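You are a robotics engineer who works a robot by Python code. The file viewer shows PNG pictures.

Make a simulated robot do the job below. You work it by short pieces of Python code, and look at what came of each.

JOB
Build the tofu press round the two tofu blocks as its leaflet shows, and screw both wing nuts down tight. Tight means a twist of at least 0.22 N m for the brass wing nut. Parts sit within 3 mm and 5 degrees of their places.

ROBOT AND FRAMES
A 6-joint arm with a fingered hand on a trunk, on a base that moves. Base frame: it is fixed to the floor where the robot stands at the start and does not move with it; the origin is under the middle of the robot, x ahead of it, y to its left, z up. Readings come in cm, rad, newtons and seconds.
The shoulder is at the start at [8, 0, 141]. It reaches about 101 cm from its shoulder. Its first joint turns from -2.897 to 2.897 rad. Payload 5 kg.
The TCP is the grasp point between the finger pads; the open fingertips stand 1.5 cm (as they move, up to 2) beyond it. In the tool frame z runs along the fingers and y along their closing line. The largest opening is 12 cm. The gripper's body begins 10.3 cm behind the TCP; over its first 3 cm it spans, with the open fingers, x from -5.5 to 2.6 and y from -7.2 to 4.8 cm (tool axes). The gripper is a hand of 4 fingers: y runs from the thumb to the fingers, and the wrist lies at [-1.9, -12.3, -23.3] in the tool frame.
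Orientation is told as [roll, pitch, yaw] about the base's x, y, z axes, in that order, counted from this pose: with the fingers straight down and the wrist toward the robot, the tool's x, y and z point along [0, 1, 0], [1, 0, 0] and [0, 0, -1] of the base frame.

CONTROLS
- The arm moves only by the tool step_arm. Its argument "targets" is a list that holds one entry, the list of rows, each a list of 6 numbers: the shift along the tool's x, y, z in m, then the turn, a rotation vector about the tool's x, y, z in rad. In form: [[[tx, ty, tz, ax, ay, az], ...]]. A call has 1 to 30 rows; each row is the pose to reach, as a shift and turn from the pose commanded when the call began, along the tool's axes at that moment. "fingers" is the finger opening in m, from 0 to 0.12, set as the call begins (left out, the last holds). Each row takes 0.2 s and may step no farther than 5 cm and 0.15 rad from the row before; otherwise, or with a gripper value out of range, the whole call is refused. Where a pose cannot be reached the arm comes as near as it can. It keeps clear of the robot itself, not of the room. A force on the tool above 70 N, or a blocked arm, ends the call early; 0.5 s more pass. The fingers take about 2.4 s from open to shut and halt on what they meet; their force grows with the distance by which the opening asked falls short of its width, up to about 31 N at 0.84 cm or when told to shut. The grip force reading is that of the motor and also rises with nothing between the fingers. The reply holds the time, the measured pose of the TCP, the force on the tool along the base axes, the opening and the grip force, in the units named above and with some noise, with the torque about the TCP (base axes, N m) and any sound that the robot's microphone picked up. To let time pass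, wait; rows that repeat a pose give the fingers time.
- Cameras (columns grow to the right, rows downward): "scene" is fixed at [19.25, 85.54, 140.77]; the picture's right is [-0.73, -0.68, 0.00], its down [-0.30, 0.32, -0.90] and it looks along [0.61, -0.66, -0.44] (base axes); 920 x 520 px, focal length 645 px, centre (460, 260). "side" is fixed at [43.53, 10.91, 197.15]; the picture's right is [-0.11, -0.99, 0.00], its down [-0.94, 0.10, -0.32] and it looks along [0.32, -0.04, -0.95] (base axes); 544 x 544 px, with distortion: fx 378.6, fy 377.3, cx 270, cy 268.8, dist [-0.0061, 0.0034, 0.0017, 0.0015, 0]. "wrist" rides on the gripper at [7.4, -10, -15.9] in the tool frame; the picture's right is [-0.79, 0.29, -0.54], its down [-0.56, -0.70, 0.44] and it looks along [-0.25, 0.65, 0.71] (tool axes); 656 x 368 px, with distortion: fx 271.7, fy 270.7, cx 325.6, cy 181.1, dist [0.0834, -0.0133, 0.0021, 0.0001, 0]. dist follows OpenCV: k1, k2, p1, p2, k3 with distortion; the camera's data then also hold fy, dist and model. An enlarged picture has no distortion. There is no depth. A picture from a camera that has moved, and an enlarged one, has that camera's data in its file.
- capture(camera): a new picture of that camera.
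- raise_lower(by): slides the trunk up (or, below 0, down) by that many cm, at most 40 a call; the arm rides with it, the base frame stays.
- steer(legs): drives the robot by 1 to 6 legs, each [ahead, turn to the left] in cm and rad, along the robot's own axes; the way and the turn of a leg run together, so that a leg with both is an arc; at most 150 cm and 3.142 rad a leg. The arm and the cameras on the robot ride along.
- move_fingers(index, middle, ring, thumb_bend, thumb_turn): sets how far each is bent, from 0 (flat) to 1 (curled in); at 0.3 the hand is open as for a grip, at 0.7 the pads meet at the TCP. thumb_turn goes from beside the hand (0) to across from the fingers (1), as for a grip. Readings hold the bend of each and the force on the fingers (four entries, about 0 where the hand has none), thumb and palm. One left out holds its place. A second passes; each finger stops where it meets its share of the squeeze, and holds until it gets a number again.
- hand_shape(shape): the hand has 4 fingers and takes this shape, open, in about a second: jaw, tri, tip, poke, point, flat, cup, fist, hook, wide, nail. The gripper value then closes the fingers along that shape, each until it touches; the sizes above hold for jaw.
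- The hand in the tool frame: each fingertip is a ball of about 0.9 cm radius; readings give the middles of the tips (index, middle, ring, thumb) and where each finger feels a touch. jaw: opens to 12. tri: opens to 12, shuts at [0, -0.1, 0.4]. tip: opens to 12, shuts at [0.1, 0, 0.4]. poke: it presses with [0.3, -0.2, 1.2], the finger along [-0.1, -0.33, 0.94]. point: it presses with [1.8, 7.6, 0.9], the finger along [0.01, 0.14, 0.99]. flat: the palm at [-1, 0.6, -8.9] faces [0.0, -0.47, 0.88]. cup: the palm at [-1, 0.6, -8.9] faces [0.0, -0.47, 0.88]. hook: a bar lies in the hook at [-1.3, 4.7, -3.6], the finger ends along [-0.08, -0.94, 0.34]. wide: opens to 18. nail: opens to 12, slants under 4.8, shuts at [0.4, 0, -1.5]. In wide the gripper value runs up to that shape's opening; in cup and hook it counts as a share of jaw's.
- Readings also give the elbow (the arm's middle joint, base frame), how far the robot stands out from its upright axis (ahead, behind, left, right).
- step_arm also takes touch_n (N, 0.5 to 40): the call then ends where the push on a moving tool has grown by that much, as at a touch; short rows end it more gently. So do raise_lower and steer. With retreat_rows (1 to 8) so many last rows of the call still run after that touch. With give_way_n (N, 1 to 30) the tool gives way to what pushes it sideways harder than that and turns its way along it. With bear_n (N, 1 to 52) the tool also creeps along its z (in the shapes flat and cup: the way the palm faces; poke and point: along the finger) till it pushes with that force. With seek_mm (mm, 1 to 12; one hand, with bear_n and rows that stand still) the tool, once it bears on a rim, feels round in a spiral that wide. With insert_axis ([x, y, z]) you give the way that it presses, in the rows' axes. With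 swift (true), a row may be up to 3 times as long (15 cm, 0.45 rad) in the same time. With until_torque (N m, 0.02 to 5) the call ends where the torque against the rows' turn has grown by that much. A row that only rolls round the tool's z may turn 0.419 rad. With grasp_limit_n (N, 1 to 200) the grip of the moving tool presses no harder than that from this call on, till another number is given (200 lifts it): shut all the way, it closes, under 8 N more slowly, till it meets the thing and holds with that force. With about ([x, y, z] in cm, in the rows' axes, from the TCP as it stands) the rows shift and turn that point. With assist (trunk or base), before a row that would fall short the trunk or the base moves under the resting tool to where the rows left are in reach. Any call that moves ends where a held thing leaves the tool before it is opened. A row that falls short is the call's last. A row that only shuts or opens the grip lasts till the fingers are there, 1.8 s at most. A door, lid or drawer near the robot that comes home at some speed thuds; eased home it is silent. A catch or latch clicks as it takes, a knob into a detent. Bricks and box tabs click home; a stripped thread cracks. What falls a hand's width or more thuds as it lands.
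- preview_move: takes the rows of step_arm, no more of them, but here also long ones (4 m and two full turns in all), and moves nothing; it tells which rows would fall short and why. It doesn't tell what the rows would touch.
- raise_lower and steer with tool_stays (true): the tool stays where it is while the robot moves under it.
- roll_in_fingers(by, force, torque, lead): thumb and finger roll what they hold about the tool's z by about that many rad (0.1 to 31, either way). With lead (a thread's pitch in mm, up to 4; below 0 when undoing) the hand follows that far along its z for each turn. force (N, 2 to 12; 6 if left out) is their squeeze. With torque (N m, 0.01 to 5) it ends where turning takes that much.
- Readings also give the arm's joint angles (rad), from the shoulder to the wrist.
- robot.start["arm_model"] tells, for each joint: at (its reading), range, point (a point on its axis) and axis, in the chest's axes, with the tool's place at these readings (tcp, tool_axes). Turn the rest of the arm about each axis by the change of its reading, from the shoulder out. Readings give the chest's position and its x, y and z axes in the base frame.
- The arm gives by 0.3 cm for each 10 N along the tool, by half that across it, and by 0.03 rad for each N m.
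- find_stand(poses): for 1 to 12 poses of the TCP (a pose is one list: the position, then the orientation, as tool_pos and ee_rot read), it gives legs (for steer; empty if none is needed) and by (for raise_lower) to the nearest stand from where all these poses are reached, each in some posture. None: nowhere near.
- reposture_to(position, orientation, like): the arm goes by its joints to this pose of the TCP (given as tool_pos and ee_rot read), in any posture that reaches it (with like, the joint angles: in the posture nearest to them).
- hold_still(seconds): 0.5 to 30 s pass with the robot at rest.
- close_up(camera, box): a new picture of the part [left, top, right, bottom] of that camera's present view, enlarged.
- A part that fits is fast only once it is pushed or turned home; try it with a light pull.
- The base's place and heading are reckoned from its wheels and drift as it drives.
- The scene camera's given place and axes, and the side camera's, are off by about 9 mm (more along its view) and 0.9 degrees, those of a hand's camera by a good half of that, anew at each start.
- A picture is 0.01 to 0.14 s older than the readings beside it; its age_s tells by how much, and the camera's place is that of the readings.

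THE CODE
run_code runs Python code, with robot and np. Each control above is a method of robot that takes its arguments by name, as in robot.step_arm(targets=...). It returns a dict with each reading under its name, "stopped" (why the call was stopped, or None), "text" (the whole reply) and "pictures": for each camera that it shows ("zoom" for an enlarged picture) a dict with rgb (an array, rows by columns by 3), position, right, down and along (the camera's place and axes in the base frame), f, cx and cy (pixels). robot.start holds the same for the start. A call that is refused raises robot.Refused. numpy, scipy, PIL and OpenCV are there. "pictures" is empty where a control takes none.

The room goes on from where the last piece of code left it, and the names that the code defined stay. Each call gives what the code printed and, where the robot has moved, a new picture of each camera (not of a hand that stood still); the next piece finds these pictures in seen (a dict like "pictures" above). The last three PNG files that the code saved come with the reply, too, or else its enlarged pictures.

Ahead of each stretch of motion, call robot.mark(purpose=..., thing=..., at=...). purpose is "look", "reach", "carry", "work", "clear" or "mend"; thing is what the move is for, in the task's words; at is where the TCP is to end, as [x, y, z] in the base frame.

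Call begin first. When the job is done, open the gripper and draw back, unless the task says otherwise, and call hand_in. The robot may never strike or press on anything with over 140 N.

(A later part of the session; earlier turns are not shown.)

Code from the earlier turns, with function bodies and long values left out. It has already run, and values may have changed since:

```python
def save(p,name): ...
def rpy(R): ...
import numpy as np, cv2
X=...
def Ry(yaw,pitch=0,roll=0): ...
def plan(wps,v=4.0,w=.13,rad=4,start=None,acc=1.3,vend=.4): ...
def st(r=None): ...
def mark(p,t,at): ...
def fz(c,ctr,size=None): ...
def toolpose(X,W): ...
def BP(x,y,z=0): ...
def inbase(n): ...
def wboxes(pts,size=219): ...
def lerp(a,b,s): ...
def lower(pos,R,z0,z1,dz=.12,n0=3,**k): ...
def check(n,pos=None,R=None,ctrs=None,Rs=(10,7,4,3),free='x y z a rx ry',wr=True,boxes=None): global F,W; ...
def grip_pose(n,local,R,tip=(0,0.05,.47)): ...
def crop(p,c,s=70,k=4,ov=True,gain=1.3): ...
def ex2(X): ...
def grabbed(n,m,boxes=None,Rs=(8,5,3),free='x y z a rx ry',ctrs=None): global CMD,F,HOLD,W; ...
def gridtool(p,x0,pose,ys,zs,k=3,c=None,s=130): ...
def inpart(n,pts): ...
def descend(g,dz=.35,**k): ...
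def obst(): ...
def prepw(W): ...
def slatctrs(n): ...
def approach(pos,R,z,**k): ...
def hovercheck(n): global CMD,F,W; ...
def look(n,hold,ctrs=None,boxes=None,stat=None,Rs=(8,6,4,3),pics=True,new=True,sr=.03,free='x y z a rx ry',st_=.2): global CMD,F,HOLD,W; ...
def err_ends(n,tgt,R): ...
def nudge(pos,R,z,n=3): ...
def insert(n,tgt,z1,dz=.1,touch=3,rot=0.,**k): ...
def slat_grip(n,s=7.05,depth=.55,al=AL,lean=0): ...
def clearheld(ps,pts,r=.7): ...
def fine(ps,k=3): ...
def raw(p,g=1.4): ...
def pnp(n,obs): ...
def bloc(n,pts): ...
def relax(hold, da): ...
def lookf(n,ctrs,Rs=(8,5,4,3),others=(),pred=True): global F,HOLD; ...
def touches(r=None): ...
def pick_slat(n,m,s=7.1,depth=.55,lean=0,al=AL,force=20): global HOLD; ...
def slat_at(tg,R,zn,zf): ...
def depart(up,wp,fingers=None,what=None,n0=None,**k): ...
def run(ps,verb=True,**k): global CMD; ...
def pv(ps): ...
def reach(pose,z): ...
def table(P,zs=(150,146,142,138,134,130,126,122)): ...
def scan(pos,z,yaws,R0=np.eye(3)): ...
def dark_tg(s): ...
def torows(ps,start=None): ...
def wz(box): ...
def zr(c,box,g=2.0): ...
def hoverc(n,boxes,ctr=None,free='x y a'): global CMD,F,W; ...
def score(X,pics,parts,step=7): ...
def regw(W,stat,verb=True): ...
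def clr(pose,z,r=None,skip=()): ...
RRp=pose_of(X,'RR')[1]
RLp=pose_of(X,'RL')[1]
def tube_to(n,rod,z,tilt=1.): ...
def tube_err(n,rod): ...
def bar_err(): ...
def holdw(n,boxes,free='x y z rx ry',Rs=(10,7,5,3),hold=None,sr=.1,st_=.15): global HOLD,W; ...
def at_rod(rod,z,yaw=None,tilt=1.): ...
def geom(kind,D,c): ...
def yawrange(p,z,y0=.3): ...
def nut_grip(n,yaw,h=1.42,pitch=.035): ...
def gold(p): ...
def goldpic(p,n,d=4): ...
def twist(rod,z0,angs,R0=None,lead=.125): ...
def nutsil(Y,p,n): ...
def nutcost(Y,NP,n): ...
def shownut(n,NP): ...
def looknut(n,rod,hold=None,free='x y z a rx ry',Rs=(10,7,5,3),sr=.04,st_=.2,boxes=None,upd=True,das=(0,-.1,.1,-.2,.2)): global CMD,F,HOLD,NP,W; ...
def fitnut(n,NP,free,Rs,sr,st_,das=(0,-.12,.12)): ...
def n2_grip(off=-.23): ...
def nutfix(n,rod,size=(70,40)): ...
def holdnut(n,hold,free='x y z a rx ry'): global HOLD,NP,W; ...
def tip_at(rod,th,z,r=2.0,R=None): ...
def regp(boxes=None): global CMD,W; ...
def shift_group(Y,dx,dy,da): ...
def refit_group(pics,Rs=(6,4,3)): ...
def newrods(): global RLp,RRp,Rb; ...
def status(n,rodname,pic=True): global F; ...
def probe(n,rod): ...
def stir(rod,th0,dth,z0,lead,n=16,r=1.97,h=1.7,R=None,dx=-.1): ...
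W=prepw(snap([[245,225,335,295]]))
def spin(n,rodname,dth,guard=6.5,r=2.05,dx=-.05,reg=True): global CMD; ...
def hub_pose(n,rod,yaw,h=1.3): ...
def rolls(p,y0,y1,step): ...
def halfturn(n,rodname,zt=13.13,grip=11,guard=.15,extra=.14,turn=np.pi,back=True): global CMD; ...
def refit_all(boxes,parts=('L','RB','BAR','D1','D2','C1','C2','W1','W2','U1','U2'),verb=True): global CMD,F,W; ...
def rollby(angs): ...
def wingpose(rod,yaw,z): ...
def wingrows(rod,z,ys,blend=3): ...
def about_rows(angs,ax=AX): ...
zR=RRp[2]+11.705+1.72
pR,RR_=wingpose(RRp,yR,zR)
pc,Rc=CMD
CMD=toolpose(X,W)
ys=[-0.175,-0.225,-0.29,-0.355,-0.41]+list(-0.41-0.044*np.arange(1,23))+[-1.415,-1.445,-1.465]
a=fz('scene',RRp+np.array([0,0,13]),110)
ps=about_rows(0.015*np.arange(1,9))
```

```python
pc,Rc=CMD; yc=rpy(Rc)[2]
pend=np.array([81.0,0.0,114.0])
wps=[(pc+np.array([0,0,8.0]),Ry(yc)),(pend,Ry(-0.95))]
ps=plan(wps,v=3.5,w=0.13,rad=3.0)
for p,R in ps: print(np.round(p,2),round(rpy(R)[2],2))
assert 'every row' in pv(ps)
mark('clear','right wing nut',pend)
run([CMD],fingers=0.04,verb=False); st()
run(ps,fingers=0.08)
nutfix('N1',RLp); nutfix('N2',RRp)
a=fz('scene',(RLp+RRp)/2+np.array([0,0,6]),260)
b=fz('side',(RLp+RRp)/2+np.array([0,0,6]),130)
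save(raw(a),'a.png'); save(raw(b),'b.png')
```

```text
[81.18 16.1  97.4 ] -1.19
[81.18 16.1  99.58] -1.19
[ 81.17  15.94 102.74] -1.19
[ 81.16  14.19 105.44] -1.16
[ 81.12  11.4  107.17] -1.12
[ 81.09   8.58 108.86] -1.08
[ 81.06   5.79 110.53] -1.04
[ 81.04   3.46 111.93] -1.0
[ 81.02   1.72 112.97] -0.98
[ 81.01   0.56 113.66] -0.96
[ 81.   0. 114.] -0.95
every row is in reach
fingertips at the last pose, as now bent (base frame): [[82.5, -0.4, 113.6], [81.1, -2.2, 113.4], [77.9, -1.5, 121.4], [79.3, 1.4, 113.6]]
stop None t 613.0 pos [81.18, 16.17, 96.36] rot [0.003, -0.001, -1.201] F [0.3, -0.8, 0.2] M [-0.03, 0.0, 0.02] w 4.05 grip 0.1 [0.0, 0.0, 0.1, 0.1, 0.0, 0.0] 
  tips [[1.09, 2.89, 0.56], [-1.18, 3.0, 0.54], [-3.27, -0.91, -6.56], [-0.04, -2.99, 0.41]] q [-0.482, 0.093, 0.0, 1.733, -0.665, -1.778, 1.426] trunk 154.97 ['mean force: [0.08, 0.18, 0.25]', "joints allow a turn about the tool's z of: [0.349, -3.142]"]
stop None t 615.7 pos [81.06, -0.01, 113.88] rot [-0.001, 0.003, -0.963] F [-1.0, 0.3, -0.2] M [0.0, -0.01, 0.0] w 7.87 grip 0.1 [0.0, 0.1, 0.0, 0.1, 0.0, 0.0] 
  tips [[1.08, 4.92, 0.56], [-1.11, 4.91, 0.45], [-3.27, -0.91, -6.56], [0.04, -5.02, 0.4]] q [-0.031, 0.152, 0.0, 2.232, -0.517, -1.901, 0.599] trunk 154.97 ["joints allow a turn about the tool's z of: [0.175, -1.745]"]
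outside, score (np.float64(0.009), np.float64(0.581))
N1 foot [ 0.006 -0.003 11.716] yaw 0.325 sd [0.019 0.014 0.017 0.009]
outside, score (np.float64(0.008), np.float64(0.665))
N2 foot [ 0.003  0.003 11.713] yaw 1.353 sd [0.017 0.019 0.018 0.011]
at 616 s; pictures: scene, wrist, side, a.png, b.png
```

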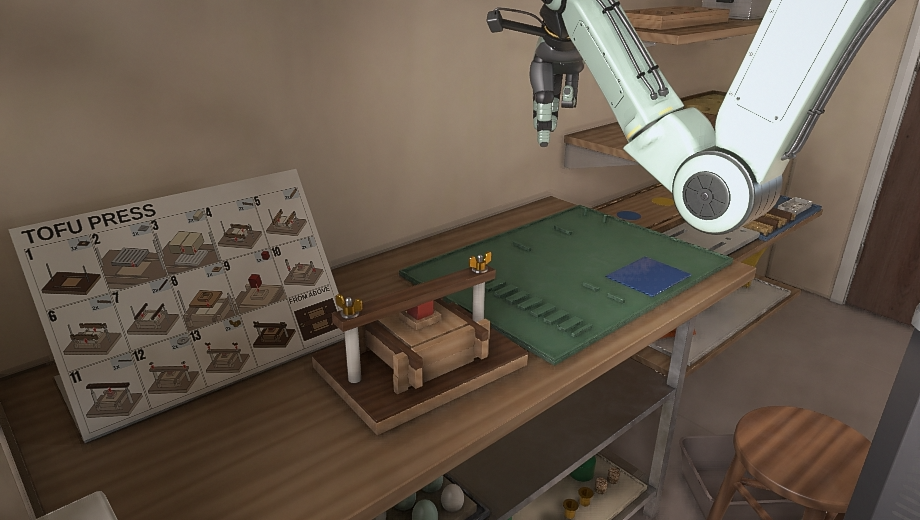

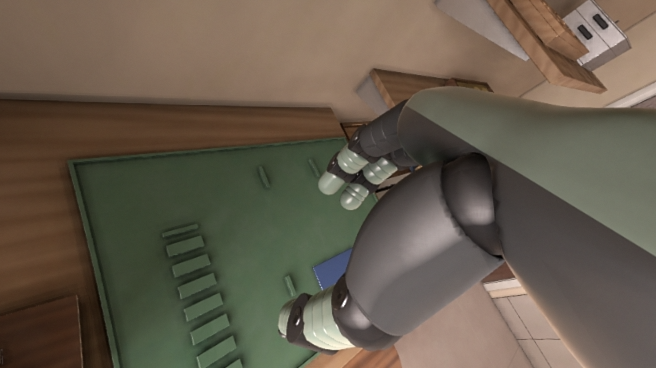

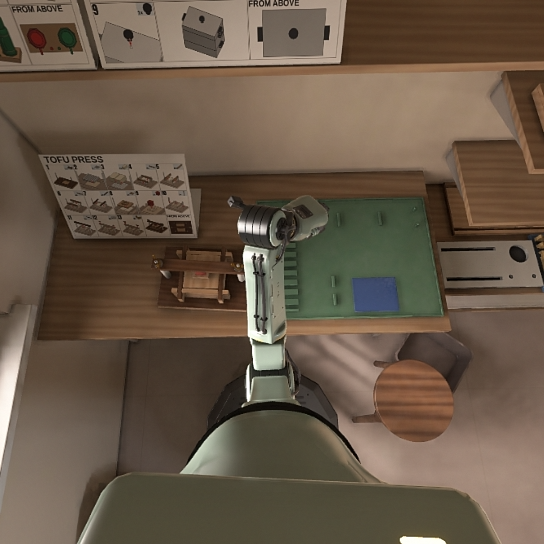

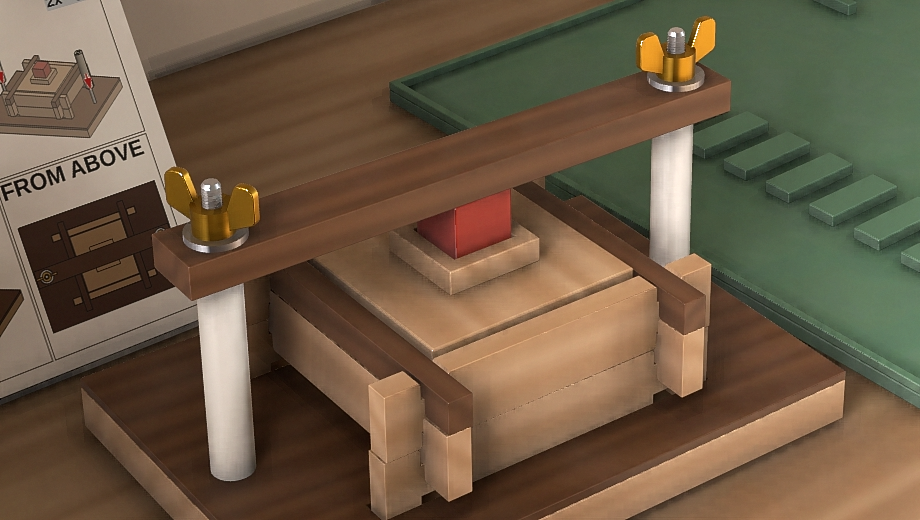

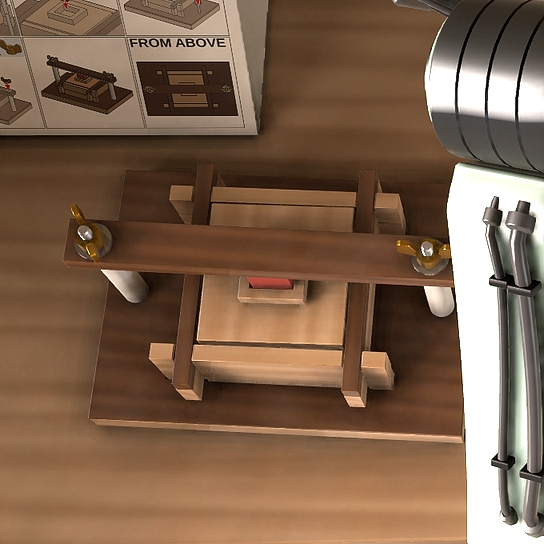

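```python
Xbak=dict(X)
try:
    refit_all([[0,130,330,316],[0,230,245,368]])
except Exception as e:
    import traceback; traceback.print_exc()
z1=robot.close_up(camera='side',box=[60,150,200,245])['pictures']['zoom']
z2=robot.close_up(camera='scene',box=[5,165,345,445])['pictures']['zoom']
save(raw(z1,1.2),'a.png'); save(raw(z2,1.3),'b.png')
```

```text
n 9416 med 0.37 inl 0.94
L [ 0.054 -0.124  4.998] [-0.001  0.     0.016]
RB [-0.025 -0.093  6.266] [0.001 0.007 0.031]
BAR [ 0.045 -0.041  9.828] [-0.001 -0.014  3.138]
D1 [ 0.05  -6.167  4.391] [ 0.004 -0.003 -1.559]
D2 [-0.062  6.092  4.371] [-0.002  0.059 -1.555]
C1 [ 6.154 -0.002  2.721] [-0.002 -0.01   0.008]
C2 [-6.208 -0.129  2.805] [0.004 0.025 0.01 ]
W1 [-0.    11.776 11.409] [0.    0.    0.094]
W2 [ -0.017 -11.824  11.407] [0.    0.    0.094]
U1 [  0.059 -11.767   0.009] [0.    0.    0.094]
U2 [ 0.042 11.754  0.046] [0.    0.    0.094]
tool [ 80.935   0.016 113.998] [-0.002  0.004 -0.963]
at 616 s; pictures: c.png, a.png, b.png
```

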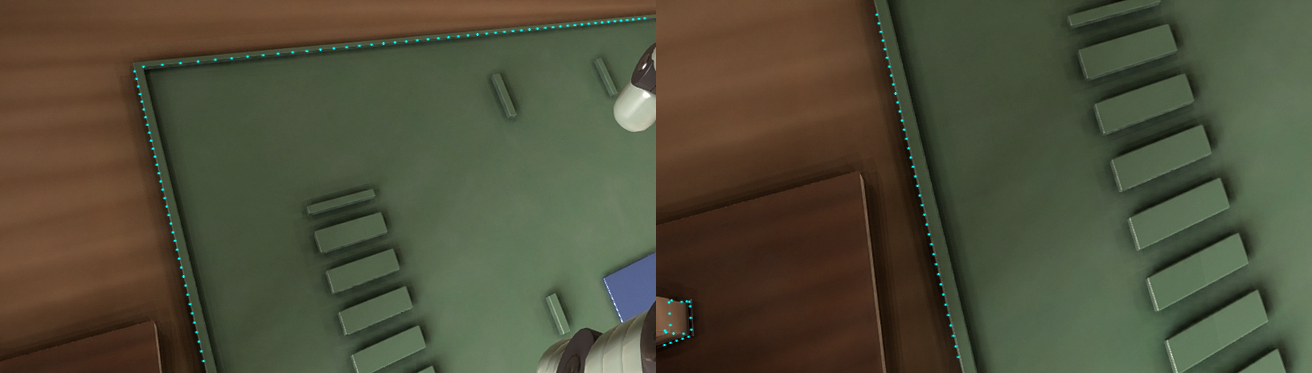

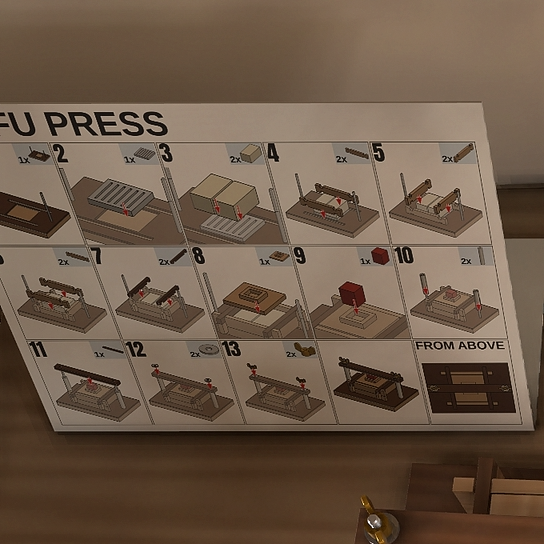

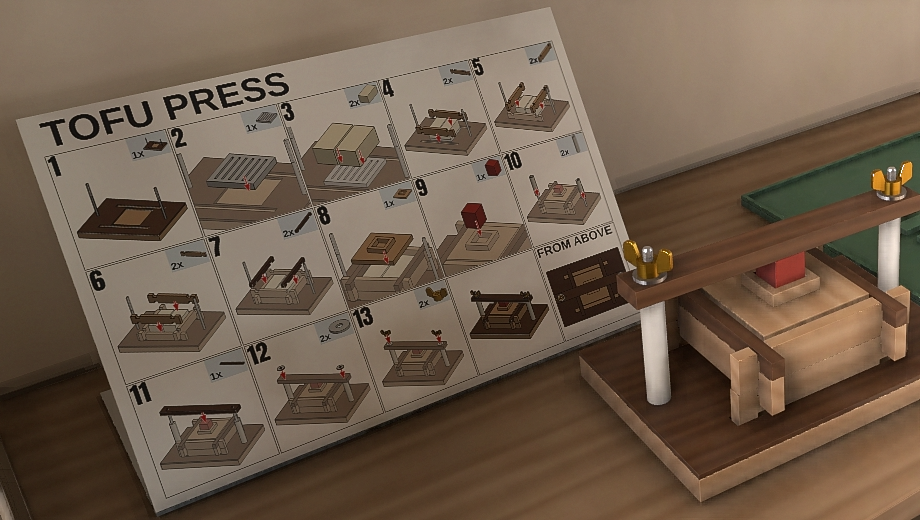

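```python
print({k:round(v,3) for k,v in Xbak.items() if k.startswith('D2') or k.startswith('D1')})
print({k:round(v,3) for k,v in X.items() if k.startswith('D2') or k.startswith('D1')})
a=fz('scene',BP(-7.5,6.1,4),110); b=fz('scene',BP(-7.5,-6.1,4),110)
c=fz('side',BP(0,6.1,5),80)
save(raw(a),'a.png'); save(raw(b),'b.png'); save(raw(c),'c.png')
```

```text
{'D1.x': np.float64(81.464), 'D1.y': np.float64(21.501), 'D1.z': np.float64(87.311), 'D1.a': np.float64(-1.73), 'D1.rx': np.float64(-0.012), 'D1.ry': np.float64(-0.001), 'D2.x': np.float64(83.446), 'D2.y': np.float64(33.603), 'D2.z': np.float64(87.289), 'D2.a': np.float64(-1.723), 'D2.rx': np.float64(0.056), 'D2.ry': np.float64(-0.008)}
{'D1.x': np.float64(81.495), 'D1.y': np.float64(21.491), 'D1.z': np.float64(87.294), 'D1.a': np.float64(-1.728), 'D1.rx': np.float64(-0.003), 'D1.ry': np.float64(-0.004), 'D2.x': np.float64(83.444), 'D2.y': np.float64(33.594), 'D2.z': np.float64(87.274), 'D2.a': np.float64(-1.724), 'D2.rx': np.float64(0.059), 'D2.ry': np.float64(-0.007)}
at 616 s; pictures: a.png, b.png, c.png
```

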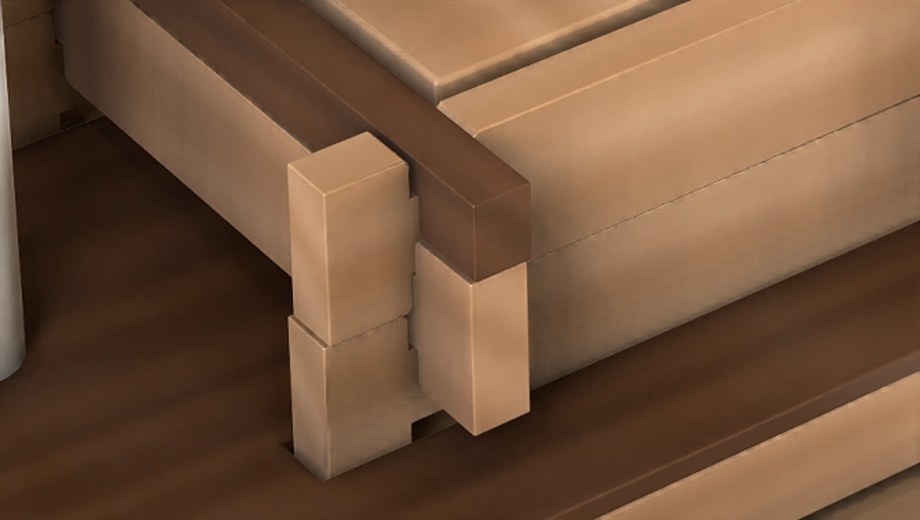

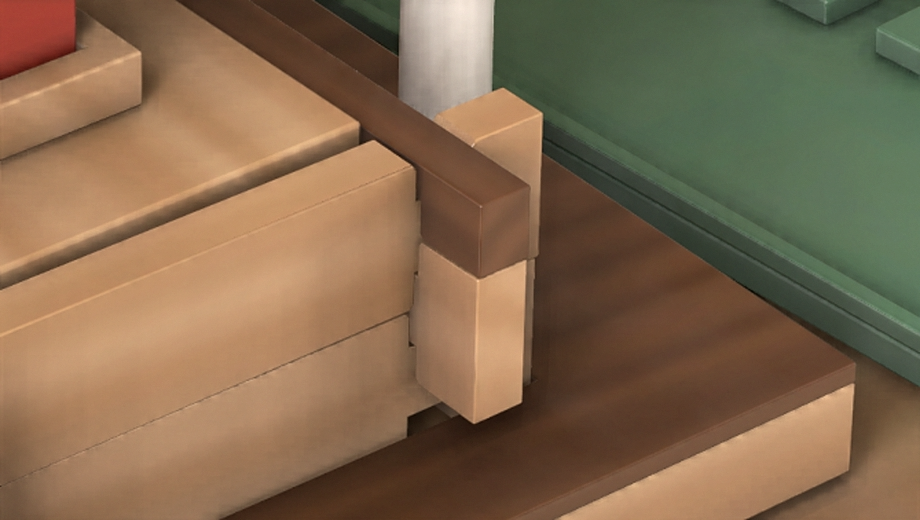

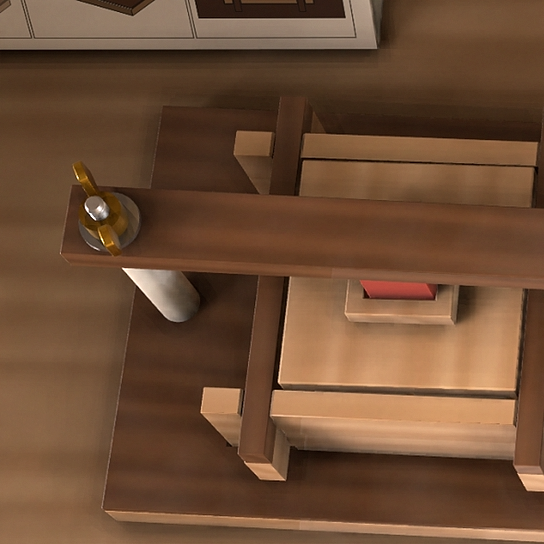

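Request:
hand_in()

```text
Handed in.
```

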